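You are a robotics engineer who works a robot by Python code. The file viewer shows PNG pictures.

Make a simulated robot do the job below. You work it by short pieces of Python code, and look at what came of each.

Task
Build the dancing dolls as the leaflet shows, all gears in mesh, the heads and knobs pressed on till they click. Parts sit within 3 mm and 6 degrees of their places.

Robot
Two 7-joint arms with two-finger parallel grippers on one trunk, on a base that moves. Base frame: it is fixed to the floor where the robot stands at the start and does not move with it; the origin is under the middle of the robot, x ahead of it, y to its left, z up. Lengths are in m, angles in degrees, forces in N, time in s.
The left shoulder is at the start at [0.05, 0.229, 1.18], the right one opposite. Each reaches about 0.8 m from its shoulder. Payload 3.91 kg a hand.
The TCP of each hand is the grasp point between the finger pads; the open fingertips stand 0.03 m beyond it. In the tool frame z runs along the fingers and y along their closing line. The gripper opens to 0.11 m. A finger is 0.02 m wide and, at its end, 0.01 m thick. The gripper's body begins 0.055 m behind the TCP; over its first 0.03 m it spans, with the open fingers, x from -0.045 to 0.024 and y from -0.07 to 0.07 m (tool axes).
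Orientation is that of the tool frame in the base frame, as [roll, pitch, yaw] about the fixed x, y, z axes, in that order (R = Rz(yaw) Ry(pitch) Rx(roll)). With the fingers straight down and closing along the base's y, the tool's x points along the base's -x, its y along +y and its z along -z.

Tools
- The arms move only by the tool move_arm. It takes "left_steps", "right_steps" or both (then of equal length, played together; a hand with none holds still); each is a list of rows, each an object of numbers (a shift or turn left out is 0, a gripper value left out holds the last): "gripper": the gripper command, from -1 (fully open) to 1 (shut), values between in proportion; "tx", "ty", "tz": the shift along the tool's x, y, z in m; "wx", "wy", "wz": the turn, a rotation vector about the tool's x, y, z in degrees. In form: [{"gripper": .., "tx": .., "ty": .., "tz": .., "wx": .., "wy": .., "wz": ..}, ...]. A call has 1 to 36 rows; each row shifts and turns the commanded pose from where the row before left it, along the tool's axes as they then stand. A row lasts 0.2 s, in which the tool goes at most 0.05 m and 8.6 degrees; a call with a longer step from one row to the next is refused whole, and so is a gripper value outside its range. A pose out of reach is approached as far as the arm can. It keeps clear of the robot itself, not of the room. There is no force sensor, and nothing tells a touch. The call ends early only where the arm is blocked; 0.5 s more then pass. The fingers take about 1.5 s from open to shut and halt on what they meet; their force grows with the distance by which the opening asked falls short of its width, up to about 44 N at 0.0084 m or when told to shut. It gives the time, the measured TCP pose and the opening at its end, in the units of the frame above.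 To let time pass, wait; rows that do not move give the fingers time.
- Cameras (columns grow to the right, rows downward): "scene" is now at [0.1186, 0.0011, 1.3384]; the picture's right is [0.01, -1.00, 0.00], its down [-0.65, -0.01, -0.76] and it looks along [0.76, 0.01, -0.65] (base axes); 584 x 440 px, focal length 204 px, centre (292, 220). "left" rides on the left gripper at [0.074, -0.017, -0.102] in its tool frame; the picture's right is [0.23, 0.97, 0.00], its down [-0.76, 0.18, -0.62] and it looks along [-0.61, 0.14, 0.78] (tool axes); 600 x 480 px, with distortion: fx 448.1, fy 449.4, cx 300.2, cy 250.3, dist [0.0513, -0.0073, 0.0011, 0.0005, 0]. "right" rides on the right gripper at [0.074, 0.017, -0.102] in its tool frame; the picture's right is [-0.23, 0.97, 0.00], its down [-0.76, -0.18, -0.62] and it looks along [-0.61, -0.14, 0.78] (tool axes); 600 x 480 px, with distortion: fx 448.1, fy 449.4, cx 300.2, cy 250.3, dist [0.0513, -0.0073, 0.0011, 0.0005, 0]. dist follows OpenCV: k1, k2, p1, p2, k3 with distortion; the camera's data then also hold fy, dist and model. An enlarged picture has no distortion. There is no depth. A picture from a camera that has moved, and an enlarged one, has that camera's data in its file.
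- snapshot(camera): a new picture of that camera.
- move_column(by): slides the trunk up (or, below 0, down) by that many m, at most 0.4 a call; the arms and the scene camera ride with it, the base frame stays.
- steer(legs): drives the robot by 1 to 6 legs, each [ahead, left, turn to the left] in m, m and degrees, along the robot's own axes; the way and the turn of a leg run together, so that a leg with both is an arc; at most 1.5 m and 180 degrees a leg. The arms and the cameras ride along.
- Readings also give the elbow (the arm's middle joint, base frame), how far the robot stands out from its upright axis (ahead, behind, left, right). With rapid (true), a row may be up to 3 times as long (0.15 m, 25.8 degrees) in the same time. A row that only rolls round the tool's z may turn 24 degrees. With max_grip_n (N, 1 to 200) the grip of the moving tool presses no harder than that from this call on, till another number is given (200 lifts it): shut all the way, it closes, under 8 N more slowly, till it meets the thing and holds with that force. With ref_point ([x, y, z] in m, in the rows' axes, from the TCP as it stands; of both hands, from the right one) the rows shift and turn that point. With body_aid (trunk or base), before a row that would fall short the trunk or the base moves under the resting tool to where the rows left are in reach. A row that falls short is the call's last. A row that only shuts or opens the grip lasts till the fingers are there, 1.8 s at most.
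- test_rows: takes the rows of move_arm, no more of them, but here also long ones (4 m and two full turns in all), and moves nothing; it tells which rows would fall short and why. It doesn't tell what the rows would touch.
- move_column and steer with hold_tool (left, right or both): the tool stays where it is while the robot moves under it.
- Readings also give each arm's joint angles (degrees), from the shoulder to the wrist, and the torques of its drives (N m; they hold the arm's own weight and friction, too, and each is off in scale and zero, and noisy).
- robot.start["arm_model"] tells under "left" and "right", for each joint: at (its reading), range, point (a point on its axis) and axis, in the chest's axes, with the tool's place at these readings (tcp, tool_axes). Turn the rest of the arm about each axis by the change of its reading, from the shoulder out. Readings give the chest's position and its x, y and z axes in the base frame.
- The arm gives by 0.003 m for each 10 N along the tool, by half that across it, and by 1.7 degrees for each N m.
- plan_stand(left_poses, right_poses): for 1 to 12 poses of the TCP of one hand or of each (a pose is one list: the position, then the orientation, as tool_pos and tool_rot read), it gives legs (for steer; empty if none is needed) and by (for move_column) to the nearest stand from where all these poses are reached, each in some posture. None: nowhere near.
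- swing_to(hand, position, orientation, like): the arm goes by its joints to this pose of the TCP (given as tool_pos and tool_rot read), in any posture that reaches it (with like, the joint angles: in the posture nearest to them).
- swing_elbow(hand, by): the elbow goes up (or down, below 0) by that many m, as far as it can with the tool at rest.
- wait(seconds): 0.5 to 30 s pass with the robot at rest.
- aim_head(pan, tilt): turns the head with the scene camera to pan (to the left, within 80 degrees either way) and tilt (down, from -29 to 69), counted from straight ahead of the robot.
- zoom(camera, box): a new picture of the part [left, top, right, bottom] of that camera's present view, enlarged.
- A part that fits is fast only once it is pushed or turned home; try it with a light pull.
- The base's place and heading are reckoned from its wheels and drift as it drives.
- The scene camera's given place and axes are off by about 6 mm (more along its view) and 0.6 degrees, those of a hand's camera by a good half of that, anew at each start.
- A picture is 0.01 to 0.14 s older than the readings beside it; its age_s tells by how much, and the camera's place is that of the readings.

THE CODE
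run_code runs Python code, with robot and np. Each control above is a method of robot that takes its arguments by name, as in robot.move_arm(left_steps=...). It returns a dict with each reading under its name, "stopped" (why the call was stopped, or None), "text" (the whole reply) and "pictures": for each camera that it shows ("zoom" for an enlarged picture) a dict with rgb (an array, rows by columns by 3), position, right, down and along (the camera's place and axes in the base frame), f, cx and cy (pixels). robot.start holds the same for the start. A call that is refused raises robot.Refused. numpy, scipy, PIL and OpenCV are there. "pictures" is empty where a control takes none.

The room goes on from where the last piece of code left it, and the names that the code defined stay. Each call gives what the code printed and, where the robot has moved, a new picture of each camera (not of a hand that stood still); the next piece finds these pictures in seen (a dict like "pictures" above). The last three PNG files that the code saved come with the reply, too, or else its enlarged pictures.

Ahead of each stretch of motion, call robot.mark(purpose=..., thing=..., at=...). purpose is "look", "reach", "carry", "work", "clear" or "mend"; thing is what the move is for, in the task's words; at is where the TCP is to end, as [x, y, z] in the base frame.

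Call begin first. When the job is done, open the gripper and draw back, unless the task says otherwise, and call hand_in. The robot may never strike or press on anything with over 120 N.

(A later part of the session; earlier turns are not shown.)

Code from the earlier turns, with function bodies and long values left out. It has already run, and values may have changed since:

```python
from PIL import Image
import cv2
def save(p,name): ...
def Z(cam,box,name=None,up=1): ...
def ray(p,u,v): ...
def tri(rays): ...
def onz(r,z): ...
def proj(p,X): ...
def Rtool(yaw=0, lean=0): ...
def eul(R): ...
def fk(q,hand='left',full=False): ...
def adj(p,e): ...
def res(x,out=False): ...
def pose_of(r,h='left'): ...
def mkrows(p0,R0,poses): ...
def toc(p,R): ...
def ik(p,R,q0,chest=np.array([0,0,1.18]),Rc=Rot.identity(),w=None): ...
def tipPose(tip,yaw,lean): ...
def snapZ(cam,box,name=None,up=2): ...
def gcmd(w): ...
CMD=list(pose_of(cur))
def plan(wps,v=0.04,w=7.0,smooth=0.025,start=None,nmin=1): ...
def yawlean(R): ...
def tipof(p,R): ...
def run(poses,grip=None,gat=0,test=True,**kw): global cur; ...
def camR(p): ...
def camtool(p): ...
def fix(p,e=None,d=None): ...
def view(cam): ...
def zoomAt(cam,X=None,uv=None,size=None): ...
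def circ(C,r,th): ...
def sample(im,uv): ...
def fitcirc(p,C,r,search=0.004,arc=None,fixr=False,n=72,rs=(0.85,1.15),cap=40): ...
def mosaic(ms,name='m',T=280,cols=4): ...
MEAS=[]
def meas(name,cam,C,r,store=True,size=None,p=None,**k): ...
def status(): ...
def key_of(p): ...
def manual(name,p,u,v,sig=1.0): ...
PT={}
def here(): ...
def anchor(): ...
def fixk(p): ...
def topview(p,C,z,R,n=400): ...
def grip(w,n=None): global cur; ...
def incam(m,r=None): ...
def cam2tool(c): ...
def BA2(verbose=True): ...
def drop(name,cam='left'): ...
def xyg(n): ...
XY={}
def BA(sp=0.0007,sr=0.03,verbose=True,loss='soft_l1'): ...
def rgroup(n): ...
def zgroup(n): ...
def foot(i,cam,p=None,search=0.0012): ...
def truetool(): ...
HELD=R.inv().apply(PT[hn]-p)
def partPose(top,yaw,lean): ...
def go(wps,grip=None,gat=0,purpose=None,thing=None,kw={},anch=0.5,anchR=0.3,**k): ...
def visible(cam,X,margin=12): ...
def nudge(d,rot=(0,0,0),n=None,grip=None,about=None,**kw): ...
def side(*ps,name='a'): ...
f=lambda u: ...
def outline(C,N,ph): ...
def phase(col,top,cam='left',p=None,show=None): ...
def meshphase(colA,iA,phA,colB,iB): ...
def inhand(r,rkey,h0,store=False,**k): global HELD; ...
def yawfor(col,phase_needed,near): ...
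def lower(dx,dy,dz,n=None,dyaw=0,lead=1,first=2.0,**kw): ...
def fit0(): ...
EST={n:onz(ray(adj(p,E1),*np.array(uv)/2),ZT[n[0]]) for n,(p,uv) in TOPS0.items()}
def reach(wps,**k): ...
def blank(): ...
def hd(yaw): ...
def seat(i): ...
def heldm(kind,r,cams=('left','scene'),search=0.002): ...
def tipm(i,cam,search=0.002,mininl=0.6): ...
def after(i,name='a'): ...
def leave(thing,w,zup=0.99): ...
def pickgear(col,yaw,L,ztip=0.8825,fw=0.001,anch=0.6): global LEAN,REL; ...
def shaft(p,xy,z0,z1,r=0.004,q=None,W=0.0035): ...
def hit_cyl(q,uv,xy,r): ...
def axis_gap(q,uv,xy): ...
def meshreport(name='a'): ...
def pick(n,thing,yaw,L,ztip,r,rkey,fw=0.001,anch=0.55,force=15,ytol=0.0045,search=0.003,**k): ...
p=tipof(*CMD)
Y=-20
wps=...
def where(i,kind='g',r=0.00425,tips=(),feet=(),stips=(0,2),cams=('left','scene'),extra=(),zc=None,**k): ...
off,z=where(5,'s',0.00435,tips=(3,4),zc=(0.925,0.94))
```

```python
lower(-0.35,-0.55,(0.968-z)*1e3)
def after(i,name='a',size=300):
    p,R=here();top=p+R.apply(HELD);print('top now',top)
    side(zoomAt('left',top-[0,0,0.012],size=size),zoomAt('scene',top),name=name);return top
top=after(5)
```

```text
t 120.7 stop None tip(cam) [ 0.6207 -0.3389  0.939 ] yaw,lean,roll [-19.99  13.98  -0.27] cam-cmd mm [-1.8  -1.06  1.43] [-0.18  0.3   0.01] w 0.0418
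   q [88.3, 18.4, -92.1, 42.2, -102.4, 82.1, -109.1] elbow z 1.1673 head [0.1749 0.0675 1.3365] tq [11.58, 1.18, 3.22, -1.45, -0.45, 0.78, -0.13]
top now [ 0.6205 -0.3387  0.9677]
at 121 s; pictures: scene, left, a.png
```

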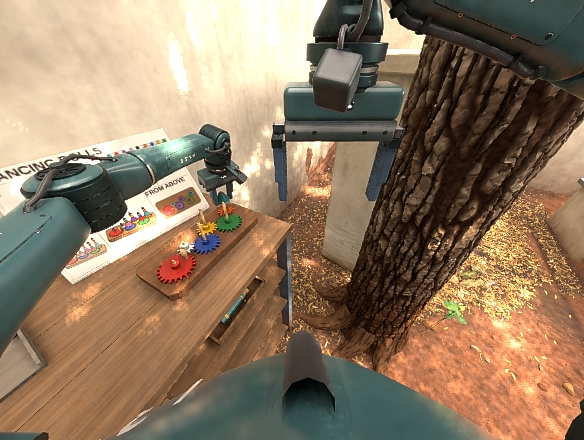

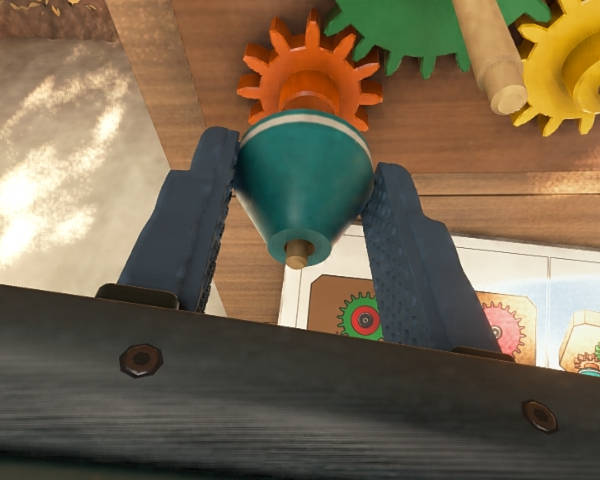

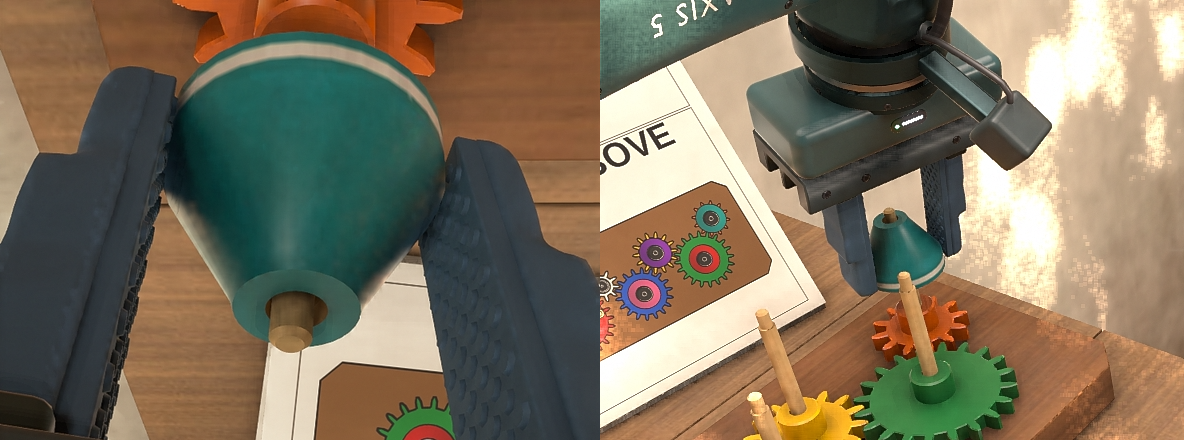

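```python
lower(0,-0.6,-23.8)
top=after(5)
```

```text
t 121.9 stop None tip(cam) [ 0.6217 -0.3377  0.9151] yaw,lean,roll [-19.82  13.98   0.04] cam-cmd mm [-0.79  0.54  1.32] [0.11 0.19 0.18] w 0.0418
   q [86.1, 17.5, -92.6, 40.5, -102.9, 79.9, -109.3] elbow z 1.1571 head [0.1752 0.068  1.3366] tq [11.61, 0.01, 3.83, -0.21, -0.15, -0.01, -0.11]
top now [ 0.6215 -0.3376  0.9438]
at 122 s; pictures: scene, left, a.png
```

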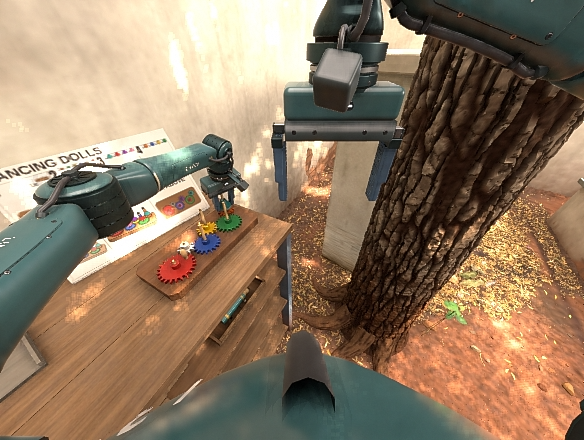

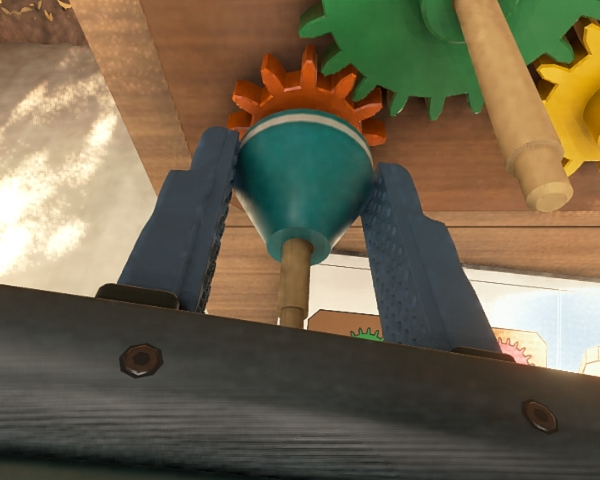

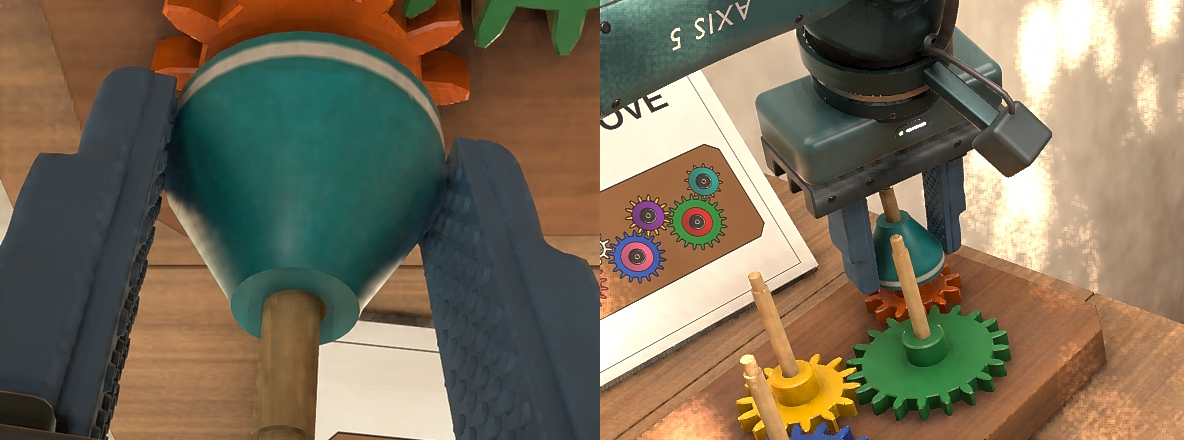

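```python
G=PT['s_red'];L=0
wps=leave('teal skirt',0.056)+[tipPose([0.63,-0.06,1.02],-10,6),tipPose([0.68,0.18,0.985],0,L),tipPose([G[0],G[1],0.93],0,L)]
print(reach(wps+[tipPose([G[0],G[1],0.870],0,L)]))
go(wps,purpose='reach',thing='red skirt',w=8,v=0.047,smooth=0.02)
m=meas('s_red','left',G,0.00435,search=0.005)
if visible('left',PT['s_pink']): meas('s_pink','left',PT['s_pink'],0.00435,search=0.004)
BA(verbose=False);print(PT['s_red'])
zs=zoomAt('scene',np.r_[XY['p5'],0.94]);mm=meas('chk','scene',np.r_[XY['p5'],0.9442],0.009,search=0.002,arc=(-110,110),fixr=True,store=False,p=zs)
def zon(m,xy):
    o,d=ray(fixk(m['p']),*m['uv']);t=((xy-o[:2])@d[:2])/(d[:2]@d[:2]);return o+t*d
print('teal top',zon(mm,XY['p5']));side(zs,name='b')
pick('s_red','red skirt',0,0,0.8703,0.00435,'bore_s',fw=0,force=18)
```

```text
t 122.5 stop None tip(cam) [ 0.6222 -0.3375  0.9134] yaw,lean,roll [-19.76  13.9    0.02] cam-cmd mm [-0.29  0.76 -0.42] [0.12 0.27 0.24] w 0.0563
   q [86.0, 17.5, -92.6, 40.5, -102.9, 79.8, -109.2] elbow z 1.1537 head [0.1753 0.068  1.3365] tq [13.28, 0.21, 4.66, 0.03, -0.19, 0.01, -0.14]
every row is in reach
t 126.5 stop None tip(cam) [0.7091 0.2667 0.9284] yaw,lean,roll [-0.09  0.14 -0.13] cam-cmd mm [ 3.08  0.89 -1.56] [-0.13 -0.14 -0.09] w 0.0563
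   q [95.4, 130.2, -98.4, 116.2, -95.1, 87.5, -127.9] elbow z 1.1646 head [0.1753 0.068  1.3412] tq [-0.85, -1.17, 6.92, 0.66, -0.04, 0.12, -0.12]
s_red left C [0.7076 0.2657 0.9004] r 4.40 inl 1.00 moved [ 1.58 -0.17]
s_pink left C [0.7748 0.2709 0.9004] r 4.39 inl 1.00 moved [ 1.85 -0.1 ]
cost 52.4 n 161 big 0 [] now [('left', [-0.98, 0.19, -0.61], [0.0, 0.01, -0.0])]
[0.7062 0.2658 0.9005]
chk scene C [ 0.6249 -0.3421  0.9442] r 9.00 inl 0.34 moved [ 3.84 -3.56]
teal top [ 0.621  -0.3386  0.9476]
t 127.9 stop None tip(cam) [0.7079 0.2633 0.8708] yaw,lean,roll [ 0.01  0.05 -0.05] cam-cmd mm [ 1.64 -2.49  0.55] [-0.05 -0.05  0.01] w 0.0563
   q [95.8, 128.6, -108.8, 114.4, -99.4, 78.5, -126.9] elbow z 1.1525 head [0.1754 0.0679 1.3366] tq [-0.7, -0.73, 6.61, 1.12, -0.02, 0.05, -0.13]
s_red left C [0.7071 0.2651 0.9005] r 4.40 inl 0.97 moved [ 0.83 -0.67]
cost 53.3 n 162 big 0 [] now [('left', [-0.38, 0.64, -0.49], [0.0, 0.0, 0.0])]
before [ 0.0012  0.0017 -0.0002] tip [0.7075 0.2639 0.8704]
t 129.0 stop None tip(cam) [0.7078 0.2633 0.8707] yaw,lean,roll [ 0.02  0.04 -0.04] cam-cmd mm [ 1.51 -2.45  0.43] [-0.04 -0.04  0.02] w 0.0427
   q [95.8, 128.6, -108.8, 114.4, -99.4, 78.5, -126.9] elbow z 1.1525 head [0.1753 0.0679 1.3366] tq [-0.4, -1.2, 6.61, 0.73, 0.05, 0.11, -0.15]
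held left C [0.7067 0.2633 0.901 ] r 4.38 inl 1.00 moved [ 0.13 -1.75]
in hand by size [ 0.0013 -0.0001 -0.0005] by height [ 0.0011 -0.     -0.0002]
at 129 s; pictures: scene, left, b.png, m.png
```

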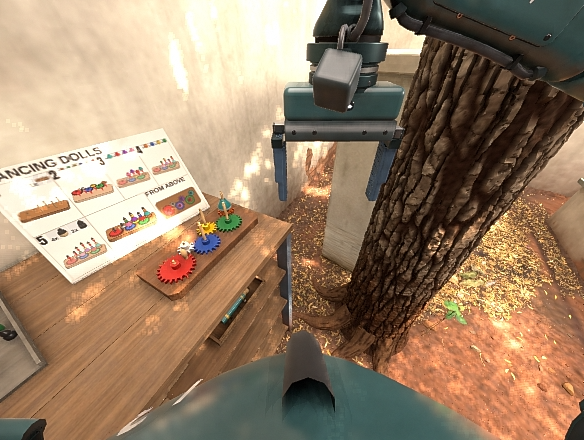

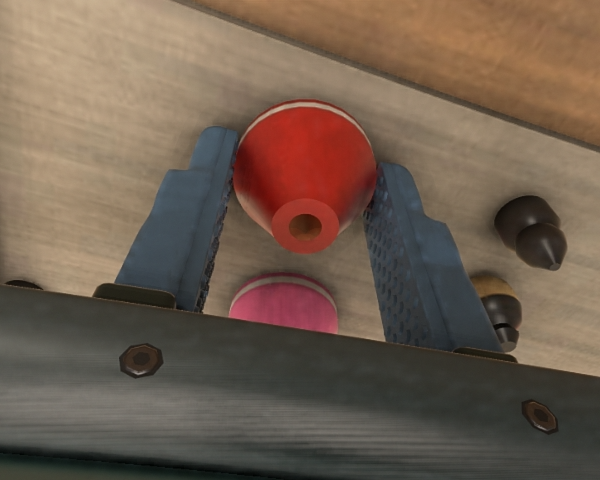

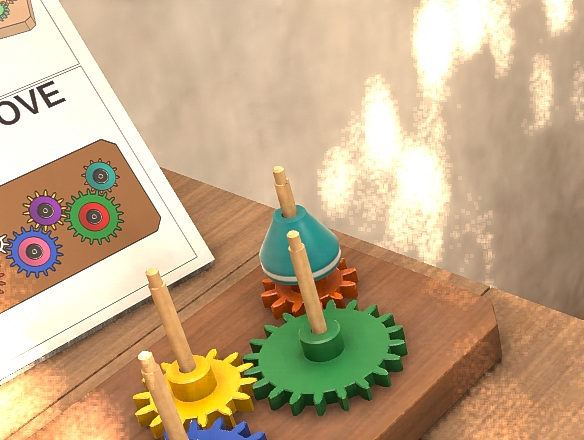

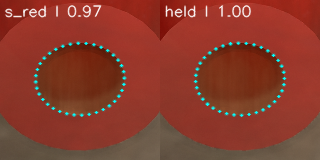

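```python
def overlay(p,circs):
    t=cv2.resize(p['rgb'],None,fx=2,fy=2,interpolation=cv2.INTER_CUBIC)
    for C,r in circs:
        for u in proj(fixk(p),circ(C,r,np.linspace(0,6.28,40))): cv2.circle(t,tuple(int(x) for x in np.round((u*2-.5)*16)),14,(255,255,0),-1,cv2.LINE_AA,4)
    return t
Image.fromarray(overlay(zs,[(np.r_[XY['p5'],0.9442],0.009),(np.r_[XY['p5'],0.9102],0.022)])[300:640,440:760]).resize((640,680)).save('b.png')
kz2=zoomAt('left',uv=(532,233),size=110);Image.fromarray(kz2['rgb']).resize((900,720),Image.LANCZOS).save('c.png')
p=tipof(*CMD);Y=-5
wps=[tipPose([p[0],p[1],0.93],0,0),tipPose([0.64,0.10,1.0],0,0),tipPose([0.59,-0.08,1.02],-2,0),tipPose([0.577,-0.23,1.015],Y,0),partPose(np.r_[XY['p4'],1.024],Y,0)]
print(reach(wps+[partPose(np.r_[XY['p4'],0.944],Y,0)]))
go(wps,purpose='carry',thing='red skirt',w=8,v=0.047,smooth=0.03,anch=0.3)
off,z=where(4,'s',0.00435,tips=(2,3,5),zc=(0.915,0.93))
```

```text
every row is in reach
t 132.7 stop None tip(cam) [ 0.5733 -0.2948  0.9936] yaw,lean,roll [-4.83  0.12 -0.04] cam-cmd mm [-2.94 -0.52 -0.04] [-0.05 -0.12  0.17] w 0.0427
   q [94.0, 25.1, -91.3, 53.8, -87.5, 92.4, -90.4] elbow z 1.2012 head [0.1753 0.0679 1.3392] tq [12.31, 0.01, 5.66, -0.34, -0.06, 0.03, -0.12]
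p2 left C [ 0.576  -0.1927  0.9735] r 3.00 inl 0.90 moved [0.13 0.36]
p3 left C [ 0.6207 -0.2417  0.9735] r 3.13 inl 0.11 moved [ 2.75 -0.35]
p5 left C [ 0.6228 -0.3369  0.9735] r 2.95 inl 0.17 moved [1.8 1.6]
p0 scene C [ 0.5867 -0.0953  0.9194] r 3.01 inl 1.00 moved [ 0.03 -0.01]
p2 scene C [ 0.5759 -0.1931  0.9735] r 3.03 inl 0.99 moved [ 0.04 -0.02]
helds132.7 left C [ 0.5722 -0.2947  1.024 ] r 4.37 inl 1.00 moved [ 0.03 -0.01]
helds132.7 scene C [ 0.5715 -0.2943  1.024 ] r 4.18 inl 0.94 moved [-0.66  0.46]
cost 54.3 n 167 big 0 [] now [('left', [0.05, -0.06, -0.36], [0.0, -0.0, -0.0]), ('scene', [0.0, 0.01, 0.01], [-0.0, 0.0, 0.0])]
top [ 0.5722 -0.2948  1.0236] in tool [ 0.0011 -0.0001 -0.0003] OFFSET mm [-2.9  -0.59]
by shaft mm [-3.4 -0.6] lat -0.06 rad 0.49 s 48
at 133 s; pictures: scene, left, b.png, c.png, m.png
```

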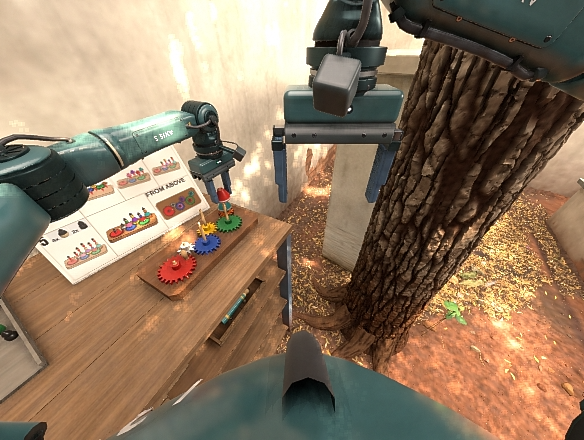

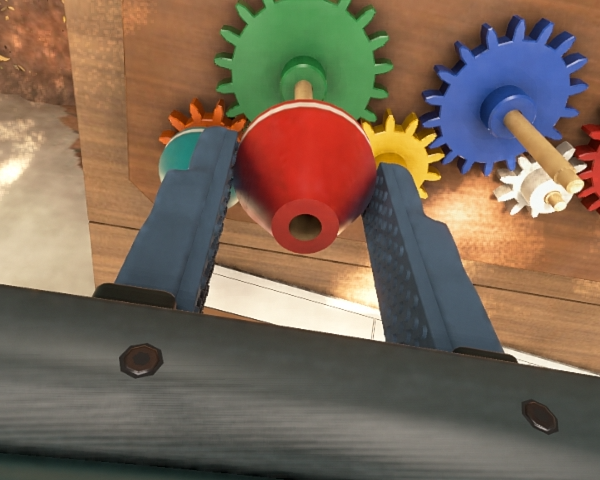

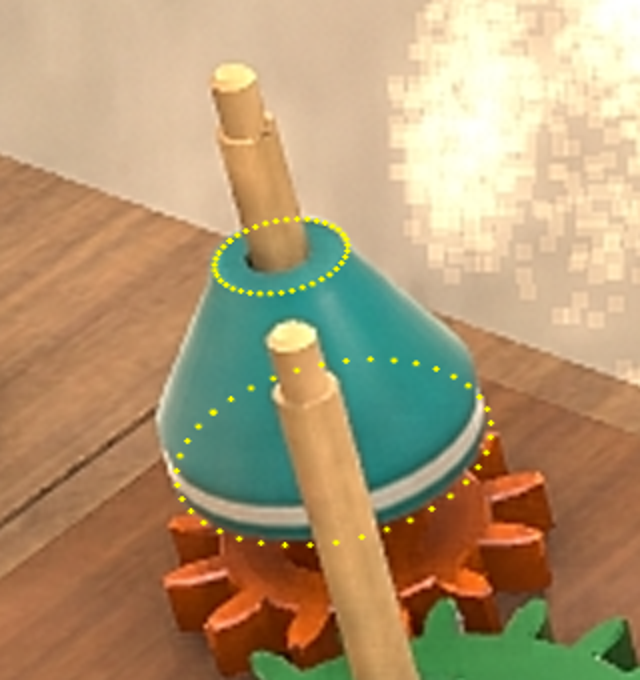

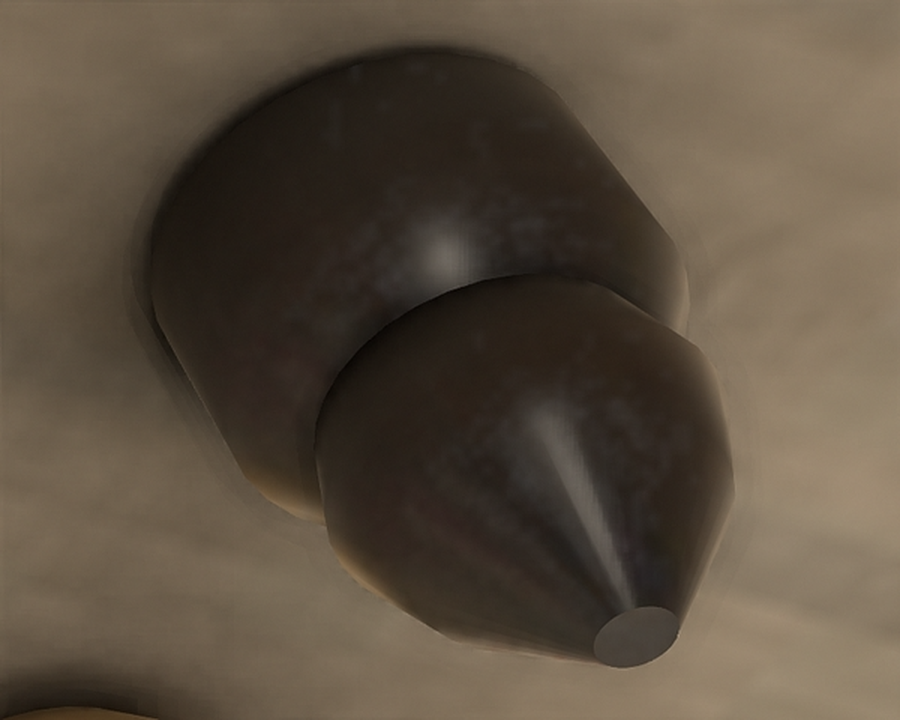

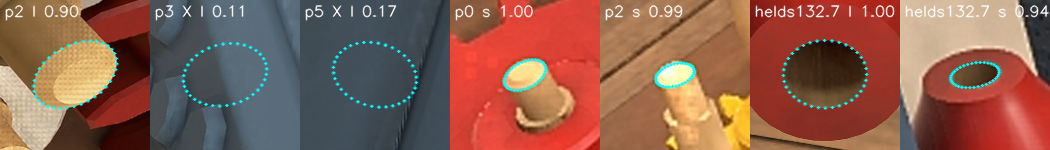

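```python
lower(1.7,0.3,(1.0095-z)*1e3)
off,z=where(4,'s',0.00435,tips=(1,2),zc=(0.913,0.923))
```

```text
t 133.7 stop None tip(cam) [ 0.5755 -0.2949  0.9796] yaw,lean,roll [-4.82  0.06  0.04] cam-cmd mm [-2.45 -0.96  0.02] [ 0.03 -0.06  0.18] w 0.0427
   q [92.8, 25.3, -91.6, 53.7, -87.9, 91.2, -90.7] elbow z 1.1961 head [0.1753 0.0679 1.3392] tq [12.4, 0.06, 5.73, -0.36, 0.02, 0.04, -0.15]
p1 left C [ 0.6134 -0.1539  0.9194] r 2.98 inl 0.94 moved [-1.29 -1.12]
p0 scene C [ 0.5867 -0.0954  0.9194] r 3.02 inl 1.00 moved [ 0.04 -0.05]
p2 scene C [ 0.5759 -0.1932  0.9735] r 3.07 inl 0.99 moved [ 0.02 -0.08]
helds133.7 left C [ 0.5744 -0.2949  1.0099] r 4.37 inl 1.00 moved [ 0.03 -0.01]
helds133.7 scene C [ 0.5763 -0.2962  1.0099] r 4.12 inl 0.97 moved [ 1.98 -1.29]
cost 56.9 n 172 big 0 [] now [('left', [0.6, 0.2, 0.94], [0.01, -0.01, -0.0]), ('scene', [0.02, 0.02, -0.02], [0.0, 0.0, 0.0])]
top [ 0.5748 -0.2947  1.0111] in tool [ 0.0012 -0.0001 -0.0006] OFFSET mm [-0.23 -0.45]
by shaft mm [-0.6 -0.5] lat -0.00 rad 0.37 s 50
at 134 s; pictures: scene, left, m.png
```

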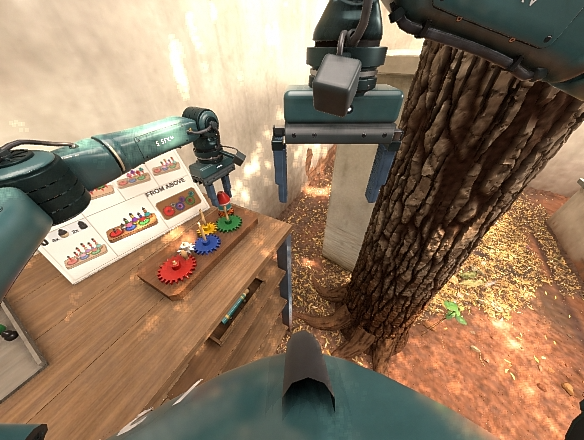

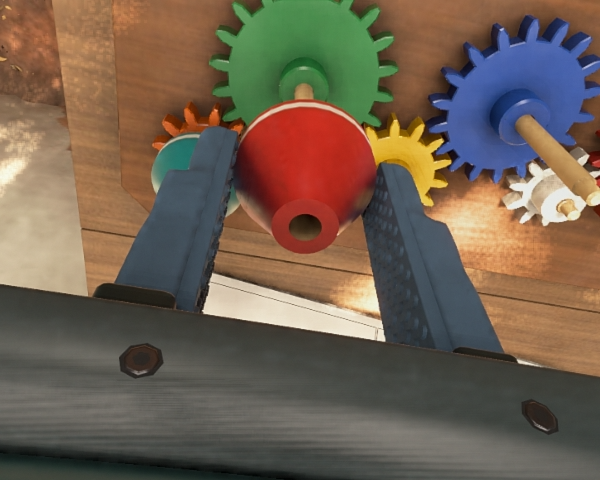

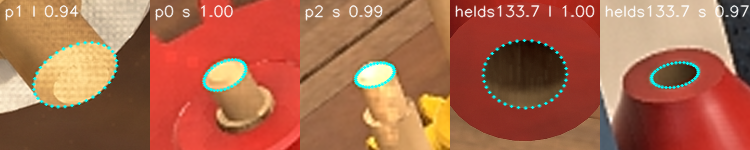

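```python
lower(0.3,0.3,(0.9446-z)*1e3)
top=after(4)
```

```text
t 136.3 stop None tip(cam) [ 0.5767 -0.2947  0.9156] yaw,lean,roll [-4.86 -0.02 -0.17] cam-cmd mm [-1.52 -0.96  2.55] [-0.17  0.03  0.14] w 0.0427
   q [86.7, 25.2, -92.8, 53.2, -89.9, 84.8, -91.1] elbow z 1.1644 head [0.1749 0.0679 1.3392] tq [11.91, 0.71, 4.54, -1.42, -0.6, 0.34, -0.14]
top now [ 0.5756 -0.2946  0.9459]
at 136 s; pictures: scene, left, a.png
```

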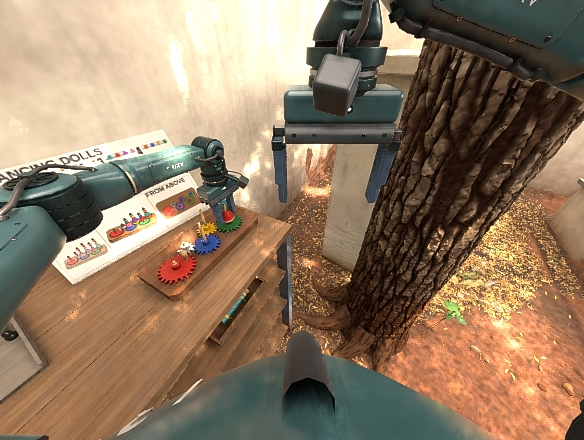

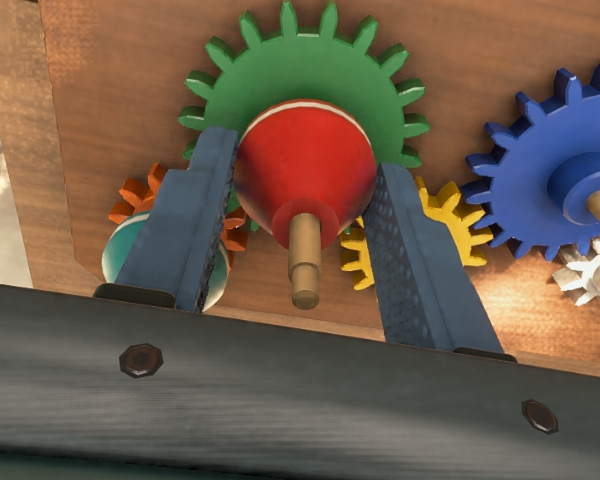

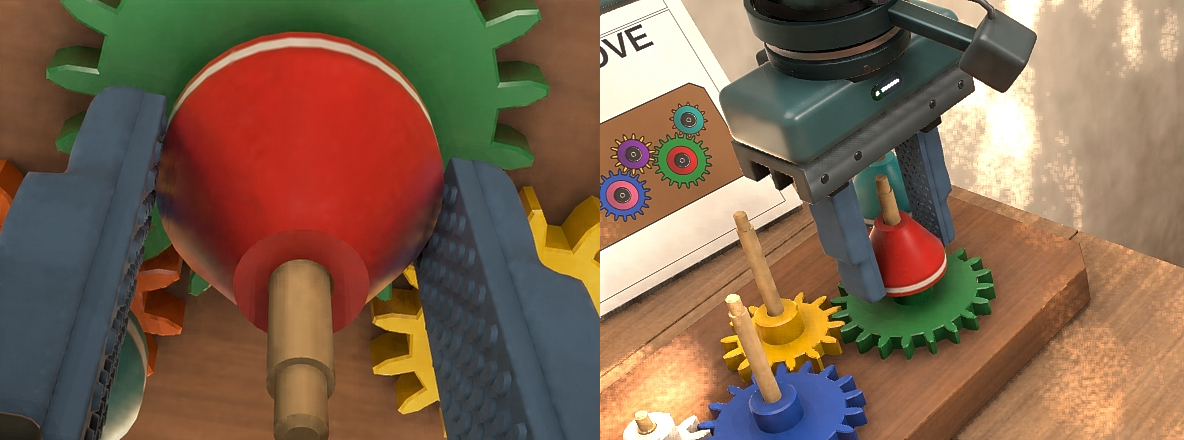

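```python
G=PT['s_purple'];L=0
wps=leave('red skirt',0.056)+[tipPose([0.62,-0.05,1.02],0,0),tipPose([0.82,0.30,0.98],18,L),tipPose([G[0],G[1],0.93],20,L)]
print(reach(wps+[tipPose([G[0],G[1],0.870],20,L)]))
go(wps,purpose='reach',thing='purple skirt',w=8,v=0.047,smooth=0.02)
m=meas('s_purple','left',G,0.00435,search=0.005)
if visible('left',EST['h3']): meas('h3','left',EST['h3'],0.003,search=0.003,cap=15)
BA(verbose=False);print(PT['s_purple'])
zs=zoomAt('scene',np.r_[XY['p4'],0.94]);Image.fromarray(overlay(zs,[(np.r_[XY['p4'],0.9442],0.009)])[250:640,400:800]).save('b.png')
pick('s_purple','purple skirt',20,0,0.8703,0.00435,'bore_s',fw=0,force=18)
```

```text
t 137.0 stop None tip(cam) [ 0.5768 -0.2942  0.9159] yaw,lean,roll [-4.73 -0.06 -0.07] cam-cmd mm [-1.4  -0.51  2.82] [-0.07  0.07  0.27] w 0.0561
   q [86.7, 25.3, -92.8, 53.2, -89.9, 84.7, -91.1] elbow z 1.166 head [0.1752 0.0679 1.3392] tq [12.28, -0.38, 5.67, -0.54, 0.02, 0.07, -0.14]
every row is in reach
t 141.5 stop None tip(cam) [0.8883 0.3736 0.9302] yaw,lean,roll [19.87 -0.08 -0.08] cam-cmd mm [ 2.78 -2.11  0.17] [-0.11  0.05 -0.13] w 0.0561
   q [96.9, 110.2, -98.1, 57.3, -91.0, 87.3, -147.0] elbow z 1.164 head [0.1753 0.0679 1.3371] tq [0.22, -1.33, 5.87, 0.2, -0.03, 0.04, -0.12]
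s_purple left C [0.8861 0.3747 0.9006] r 4.38 inl 1.00 moved [ 0.58 -1.08]
h3 left C [0.8805 0.4659 0.8955] r 3.28 inl 0.42 moved [ 0.55 -1.18]
cost 61.3 n 174 big 0 [] now [('left', [-0.4, 0.96, -0.25], [0.0, 0.0, 0.0])]
[0.8856 0.3756 0.9007]
t 142.9 stop None tip(cam) [0.8868 0.3749 0.8706] yaw,lean,roll [19.87  0.03 -0.04] cam-cmd mm [ 1.18 -0.71  0.33] [-0.03 -0.04 -0.13] w 0.0561
   q [104.2, 109.3, -115.1, 54.9, -87.0, 77.6, -148.0] elbow z 1.1563 head [0.1754 0.0679 1.341 ] tq [0.41, -2.75, 5.41, -0.44, 0.02, 0.04, -0.12]
s_purple left C [0.8862 0.3757 0.9007] r 4.40 inl 1.00 moved [0.56 0.07]
cost 61.8 n 175 big 0 [] now [('left', [-0.17, 0.16, -0.58], [-0.0, 0.0, 0.0])]
before [ 0.0008  0.0008 -0.0007] tip [0.8866 0.375  0.8701]
t 144.1 stop None tip(cam) [0.8866 0.375  0.8705] yaw,lean,roll [19.88  0.05 -0.04] cam-cmd mm [ 1.   -0.59  0.15] [-0.02 -0.06 -0.12] w 0.0418
   q [104.2, 109.3, -115.1, 55.0, -87.0, 77.6, -148.0] elbow z 1.1563 head [0.1753 0.0679 1.341 ] tq [0.52, -3.05, 5.82, -0.53, 0.02, 0.11, -0.14]
held left C [0.8864 0.375  0.9011] r 4.38 inl 0.99 moved [ 0.82 -0.56]
in hand by size [ 0.0004 -0.     -0.0009] by height [ 0.0002  0.     -0.0007]
at 144 s; pictures: scene, left, b.png, m.png
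```

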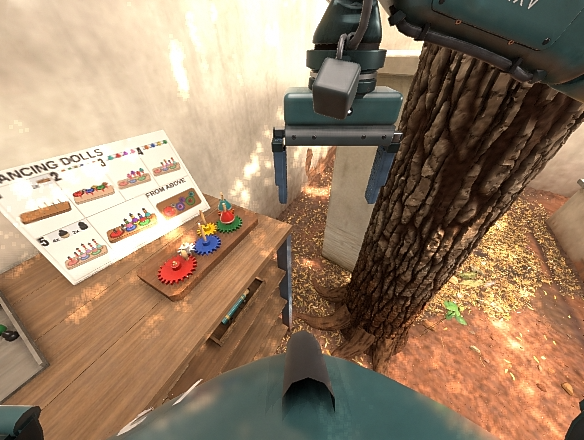

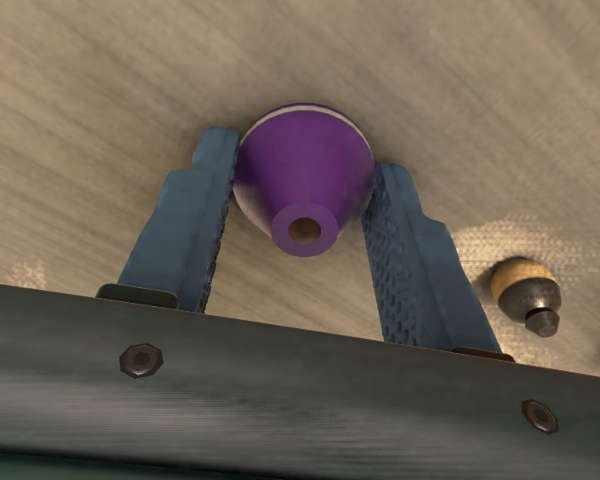

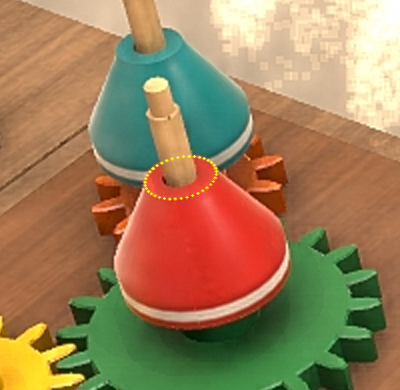

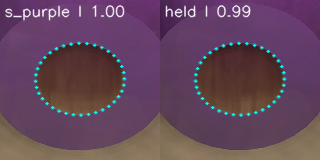

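```python
MEAS[:]=[m for m in MEAS if m['name']!='h3']
hz=zoomAt('left',uv=(528,297),size=115);Image.fromarray(hz['rgb']).resize((900,720),Image.LANCZOS).save('c.png')
p=tipof(*CMD);Y=-5
wps=[tipPose([p[0],p[1],0.93],20,0),tipPose([0.72,0.16,1.0],10,0),tipPose([0.63,-0.05,1.02],0,0),tipPose([0.62,-0.18,1.015],Y,0),partPose(np.r_[XY['p3'],1.024],Y,0)]
print(reach(wps+[partPose(np.r_[XY['p3'],0.944],Y,0)]))
go(wps,purpose='carry',thing='purple skirt',w=8,v=0.047,smooth=0.03,anch=0.3)
off,z=where(3,'s',0.00435,tips=(1,2,4,5),zc=(0.915,0.93),stips=(0,1))
```

```text
every row is in reach
t 148.4 stop None tip(cam) [ 0.617  -0.2402  0.9952] yaw,lean,roll [-4.86 -0.11 -0.11] cam-cmd mm [-1.05  1.29  1.97] [-0.09  0.12  0.14] w 0.0418
   q [93.7, 37.9, -89.7, 66.3, -88.4, 93.5, -90.6] elbow z 1.1949 head [0.1753 0.0679 1.3377] tq [11.41, -0.14, 6.72, -0.11, -0.05, 0.02, -0.12]
p1 left C [ 0.6156 -0.1514  0.9194] r 3.01 inl 0.94 moved [0.9  1.38]
p2 left C [ 0.5766 -0.1919  0.9735] r 3.01 inl 0.96 moved [0.78 1.21]
p5 left C [ 0.622  -0.3382  0.9735] r 3.01 inl 1.00 moved [1.13 0.34]
p0 scene C [ 0.5865 -0.0953  0.9194] r 2.98 inl 1.00 moved [-0.08  0.04]
p1 scene C [ 0.6146 -0.1527  0.9194] r 2.95 inl 0.83 moved [-0.06  0.09]
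helds148.4 left C [ 0.6168 -0.2401  1.026 ] r 4.38 inl 1.00 moved [0.02 0.02]
helds148.4 scene C [ 0.6152 -0.2401  1.026 ] r 4.29 inl 1.00 moved [-1.65  0.02]
cost 61.5 n 181 big 0 [] now [('left', [-0.58, -0.76, -0.84], [-0.02, 0.01, -0.02]), ('scene', [-0.01, -0.02, 0.01], [0.0, -0.0, -0.01])]
top [ 0.6162 -0.2409  1.0252] in tool [ 0.0003  0.     -0.0009] OFFSET mm [-1.74  0.44]
by shaft mm [-1.82  0.43] lat 0.00 rad 0.09 s 22
at 148 s; pictures: scene, left, c.png, m.png
```

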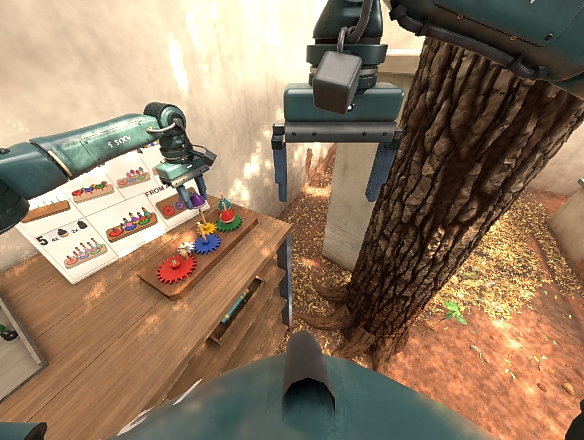

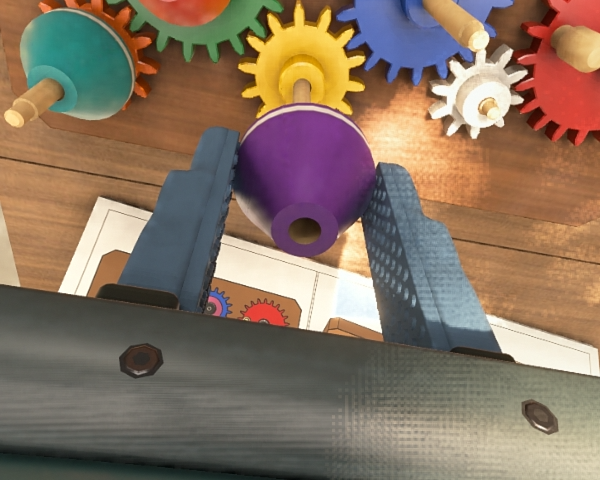

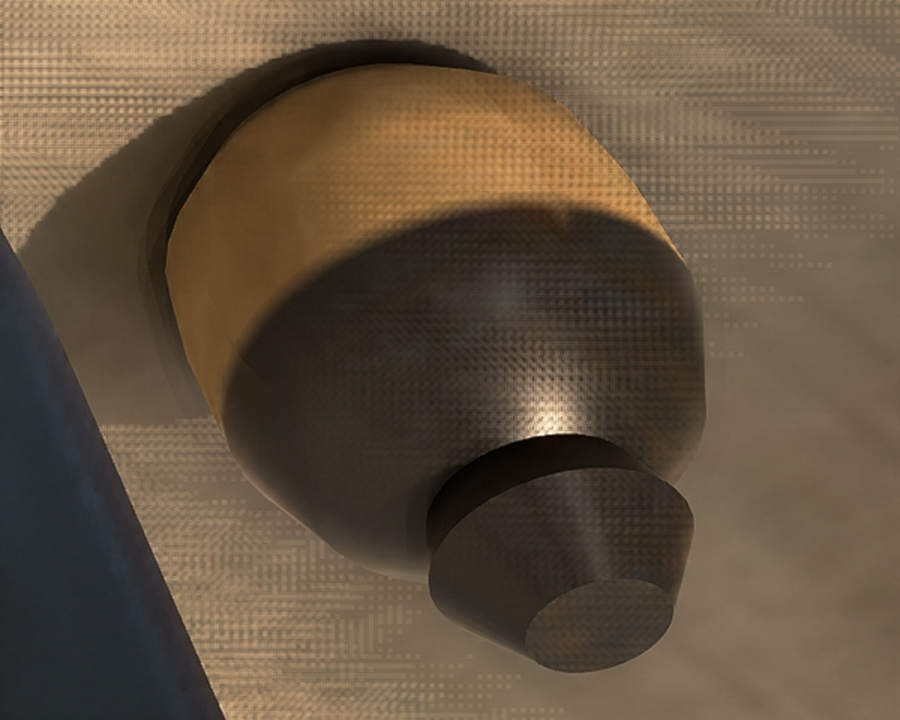

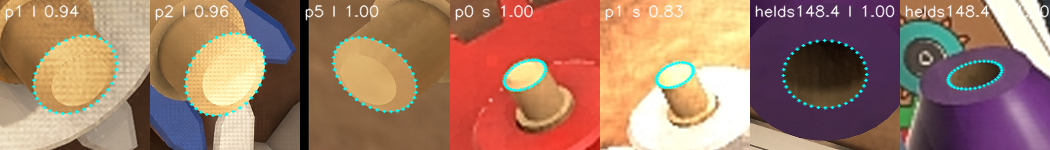

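```python
lower(0.7,-0.45,(1.0095-z)*1e3)
off,z=where(3,'s',0.00435,tips=(1,2,4,5),zc=(0.913,0.922),stips=(0,1))
assert np.linalg.norm(off)<1.5
lower(*(-0.7*off),(0.9442-z)*1e3)
top=after(3)
```

```text
t 149.7 stop None tip(cam) [ 0.6189 -0.24    0.9773] yaw,lean,roll [-4.88 -0.1  -0.06] cam-cmd mm [ 0.19  1.88 -0.26] [-0.05  0.1   0.12] w 0.0418
   q [92.1, 38.2, -90.0, 66.4, -89.0, 91.7, -90.8] elbow z 1.1915 head [0.1753 0.0679 1.3377] tq [11.42, -0.63, 6.52, -0.6, 0.05, 0.03, -0.17]
p1 left C [ 0.6152 -0.1529  0.9195] r 2.98 inl 0.94 moved [ 0.46 -0.12]
p2 left C [ 0.5763 -0.1932  0.9736] r 2.98 inl 0.96 moved [ 0.44 -0.2 ]
p0 scene C [ 0.5866 -0.0953  0.9195] r 3.01 inl 1.00 moved [-0.1  -0.01]
p1 scene C [ 0.6146 -0.1529  0.9195] r 2.97 inl 0.78 moved [-0.09 -0.1 ]
helds149.7 left C [ 0.6188 -0.2399  1.008 ] r 4.38 inl 1.00 moved [0.01 0.01]
helds149.7 scene C [ 0.6191 -0.2405  1.008 ] r 4.23 inl 1.00 moved [ 0.38 -0.6 ]
cost 64.0 n 187 big 0 [] now [('left', [-0.44, 0.14, 0.19], [-0.02, 0.01, -0.0]), ('scene', [0.02, 0.01, -0.03], [0.01, -0.0, -0.0])]
top [ 0.6181 -0.2399  1.0085] in tool [ 0.0005 -0.     -0.0011] OFFSET mm [0.17 1.48]
by shaft mm [-0.1   1.25] lat 0.19 rad 0.30 s 20
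t 152.2 stop None tip(cam) [ 0.6185 -0.24    0.9133] yaw,lean,roll [-4.69  0.12 -0.01] cam-cmd mm [-0.24  2.93  0.14] [-0.02 -0.12  0.31] w 0.0418
   q [85.9, 37.4, -91.3, 65.4, -91.5, 85.1, -90.9] elbow z 1.1574 head [0.1755 0.0682 1.3378] tq [11.07, -1.03, 6.06, 0.62, 0.46, -0.1, -0.12]
top now [ 0.6182 -0.2399  0.9441]
at 152 s; pictures: scene, left, m.png, a.png
```

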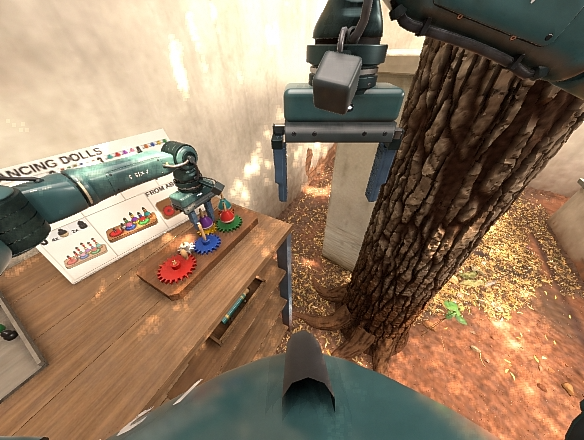

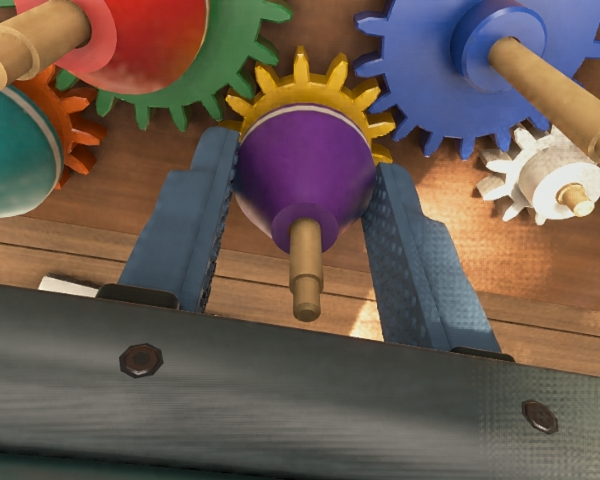

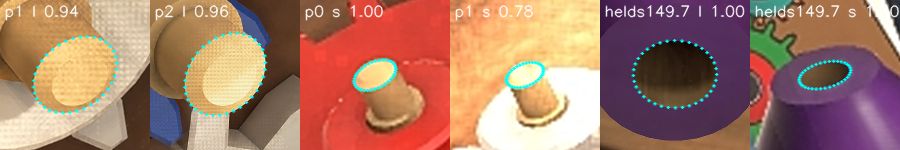

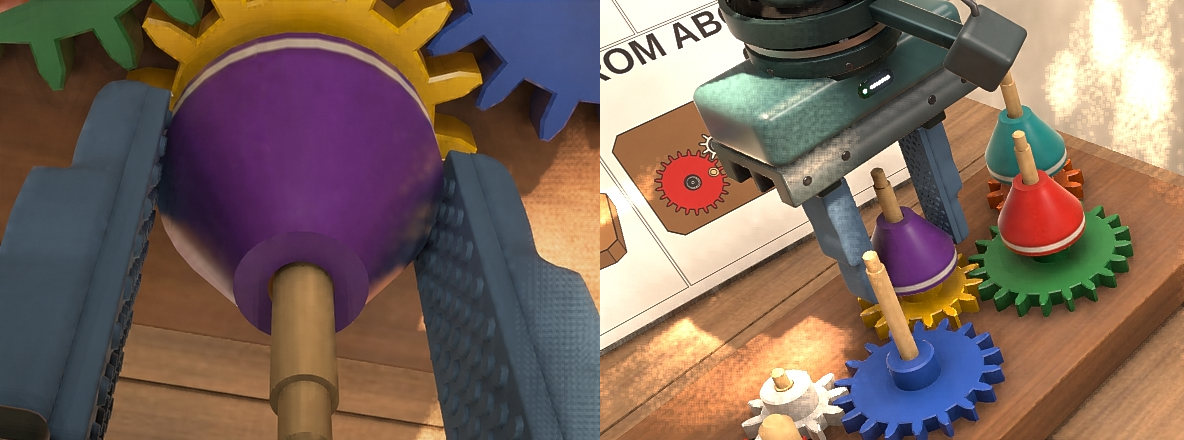

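```python
G=PT['s_pink'];L=0
wps=leave('purple skirt',0.056)+[tipPose([0.645,-0.03,1.015],0,0),tipPose([0.74,0.20,0.98],0,L),tipPose([G[0],G[1],0.935],0,L)]
print(reach(wps+[tipPose([G[0],G[1],0.870],0,L)]))
go(wps,purpose='reach',thing='pink skirt',w=8,v=0.047,smooth=0.02)
m=meas('s_pink','left',G,0.00435,search=0.005)
if visible('left',PT['h4']): meas('h4','left',PT['h4'],0.003,search=0.003,cap=15)
BA(verbose=False);print(PT['s_pink'])
bz=zoomAt('left',(EST['b_green']+EST['k2'])/2,size=220);Image.fromarray(bz['rgb']).resize((1200,958),Image.LANCZOS).save('b.png')
pick('s_pink','pink skirt',0,0,0.8703,0.00435,'bore_s',fw=0,force=18)
```

```text
t 152.8 stop None tip(cam) [ 0.6175 -0.242   0.9125] yaw,lean,roll [-4.81  0.12 -0.02] cam-cmd mm [-1.22  0.86 -0.66] [-0.03 -0.12  0.19] w 0.0556
   q [85.9, 37.4, -91.4, 65.5, -91.5, 85.1, -90.8] elbow z 1.1574 head [0.1753 0.068  1.3377] tq [11.29, 0.38, 6.6, -0.23, 0.07, 0.05, -0.16]
every row is in reach
t 156.5 stop None tip(cam) [0.7742 0.2687 0.9356] yaw,lean,roll [-0.38 -0.22 -0.02] cam-cmd mm [ 1.09 -2.05  0.61] [-0.01  0.22 -0.38] w 0.0556
   q [95.2, 121.5, -95.9, 100.0, -92.8, 89.1, -135.8] elbow z 1.1611 head [0.1753 0.0679 1.3361] tq [0.04, -1.29, 7.45, 0.07, -0.06, 0.09, -0.12]
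s_pink left C [0.7729 0.2695 0.9007] r 4.38 inl 1.00 moved [-0.31 -1.25]
h4 left C [0.7435 0.343  0.8957] r 3.00 inl 0.92 moved [-0.37 -1.28]
cost 65.6 n 189 big 0 [] now [('left', [0.29, 1.09, -0.07], [0.01, -0.0, 0.0])]
[0.7732 0.2706 0.9007]
t 158.1 stop None tip(cam) [0.7717 0.2709 0.8704] yaw,lean,roll [ 0.28 -0.24  0.06] cam-cmd mm [-1.39  0.26  0.11] [0.06 0.24 0.28] w 0.0556
   q [96.2, 120.3, -108.5, 98.2, -95.0, 77.5, -135.1] elbow z 1.159 head [0.1753 0.0679 1.3386] tq [0.22, -1.18, 7.22, 0.06, 0.06, 0.13, -0.15]
s_pink left C [0.7714 0.2711 0.9007] r 4.35 inl 1.00 moved [-1.76  0.54]
cost 68.1 n 190 big 0 [] now [('left', [1.26, -0.56, 0.45], [-0.0, -0.0, -0.0])]
before [-0.      0.0004  0.0002] tip [0.7729 0.2703 0.8709]
t 159.1 stop None tip(cam) [0.7719 0.2709 0.8704] yaw,lean,roll [ 0.29 -0.23  0.05] cam-cmd mm [-1.17  0.27  0.12] [0.05 0.23 0.29] w 0.0424
   q [96.1, 120.3, -108.5, 98.1, -95.0, 77.5, -135.2] elbow z 1.159 head [0.1753 0.0679 1.3386] tq [0.37, -1.28, 7.11, 0.4, -0.01, 0.1, -0.13]
held left C [0.7719 0.2709 0.9002] r 4.38 inl 1.00 moved [-0.12 -0.32]
in hand by size [0.0002 0.     0.0001] by height [0.0001 0.     0.0002]
at 159 s; pictures: scene, left, b.png, m.png
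```

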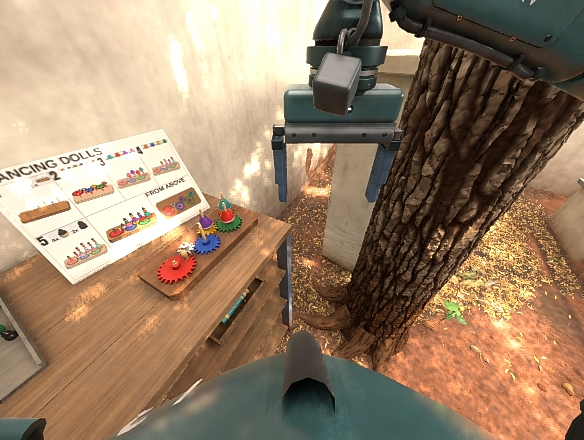

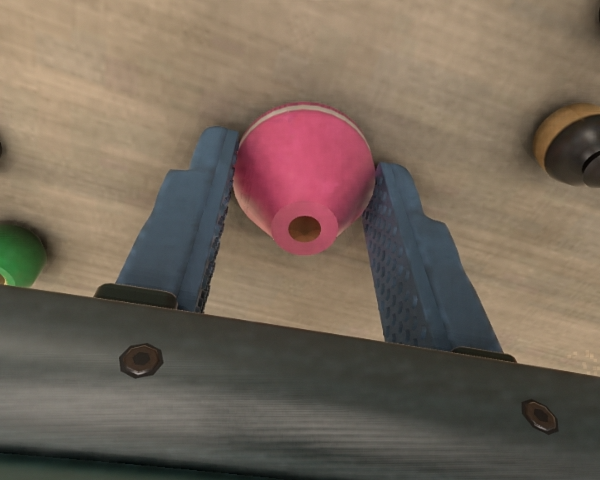

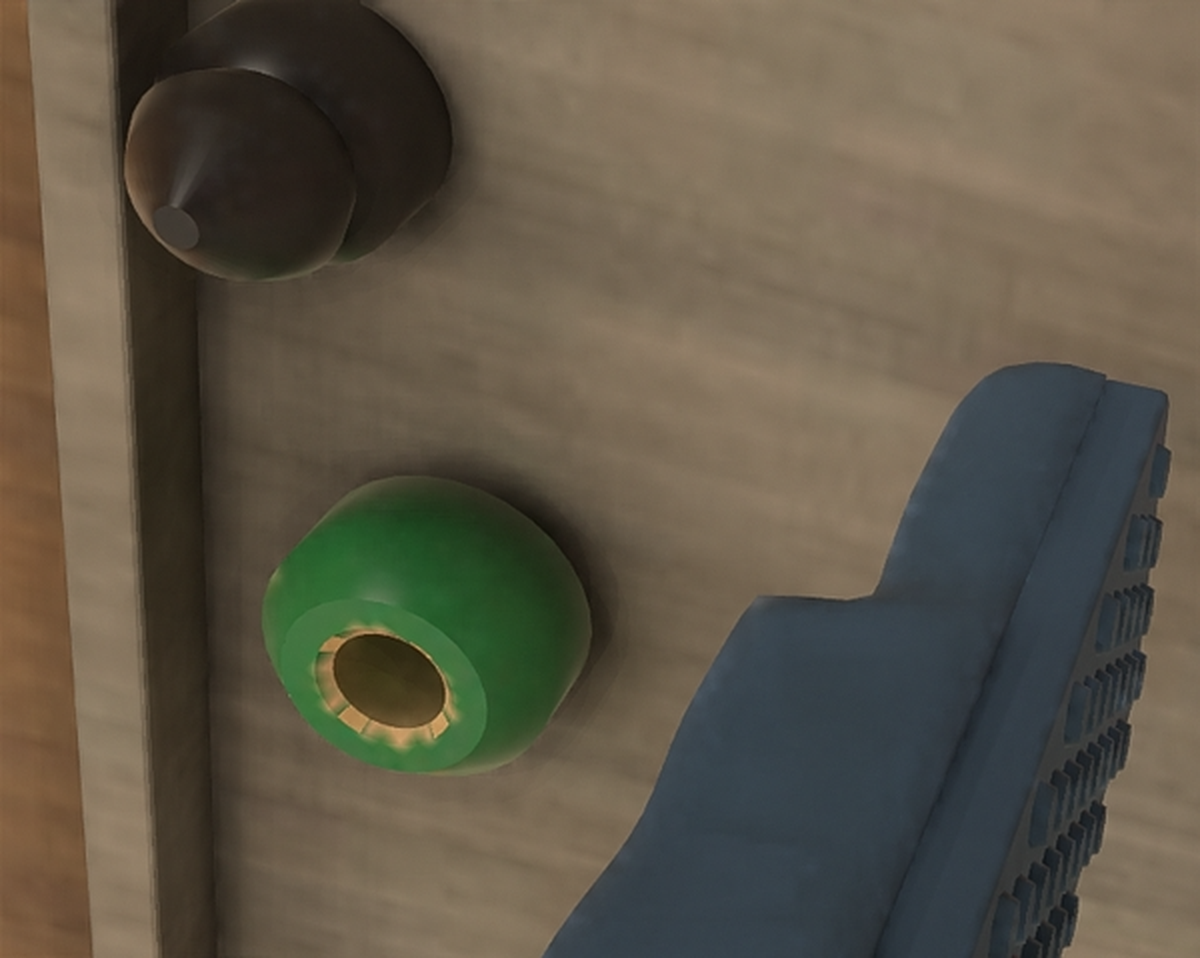

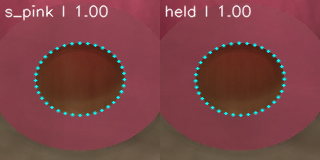

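```python
p=tipof(*CMD);Y=-5
wps=[tipPose([p[0],p[1],0.93],0,0),tipPose([0.66,0.10,1.0],0,0),tipPose([0.59,-0.08,1.015],Y,0),partPose(np.r_[XY['p2'],1.026],Y,0)]
print(reach(wps+[partPose(np.r_[XY['p2'],0.944],Y,0)]))
go(wps,purpose='carry',thing='pink skirt',w=8,v=0.047,smooth=0.03,anch=0.3)
off,z=where(2,'s',0.00435,tips=(0,1,3,4),zc=(0.915,0.93),stips=(0,1))
```

```text
every row is in reach
t 162.5 stop None tip(cam) [ 0.5752 -0.192   0.9914] yaw,lean,roll [-5.04 -0.1  -0.11] cam-cmd mm [-0.81  1.13 -4.74] [-0.1   0.11 -0.04] w 0.0425
   q [94.4, 46.5, -90.4, 87.1, -87.2, 92.8, -78.7] elbow z 1.1978 head [0.1753 0.0679 1.338 ] tq [10.16, -0.1, 7.27, -0.25, -0.06, 0.02, -0.12]
p0 left C [ 0.587  -0.0953  0.9194] r 2.99 inl 1.00 moved [ 0.25 -0.08]
p1 left C [ 0.6142 -0.1507  0.9194] r 3.01 inl 0.33 moved [-0.59  2.06]
p3 left C [ 0.6156 -0.2429  0.9735] r 3.23 inl 0.06 moved [-2.33 -1.54]
p0 scene C [ 0.5868 -0.0952  0.9194] r 3.00 inl 1.00 moved [0.11 0.02]
p1 scene C [ 0.615  -0.1527  0.9194] r 3.04 inl 0.86 moved [0.17 0.02]
helds162.5 left C [ 0.5751 -0.1919  1.0213] r 4.37 inl 1.00 moved [0.02 0.02]
helds162.5 scene C [ 0.5755 -0.1924  1.0213] r 4.30 inl 1.00 moved [ 0.38 -0.49]
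cost 68.6 n 195 big 0 [] now [('left', [-0.32, -0.05, 0.24], [-0.0, 0.0, 0.0]), ('scene', [-0.03, -0.02, -0.04], [0.0, 0.0, -0.0])]
top [ 0.5747 -0.1919  1.0217] in tool [0.0002 0.     0.    ] OFFSET mm [-1.25  1.07]
by shaft mm [-1.47  0.94] lat 0.10 rad 0.23 s 61
at 163 s; pictures: scene, left, m.png
```

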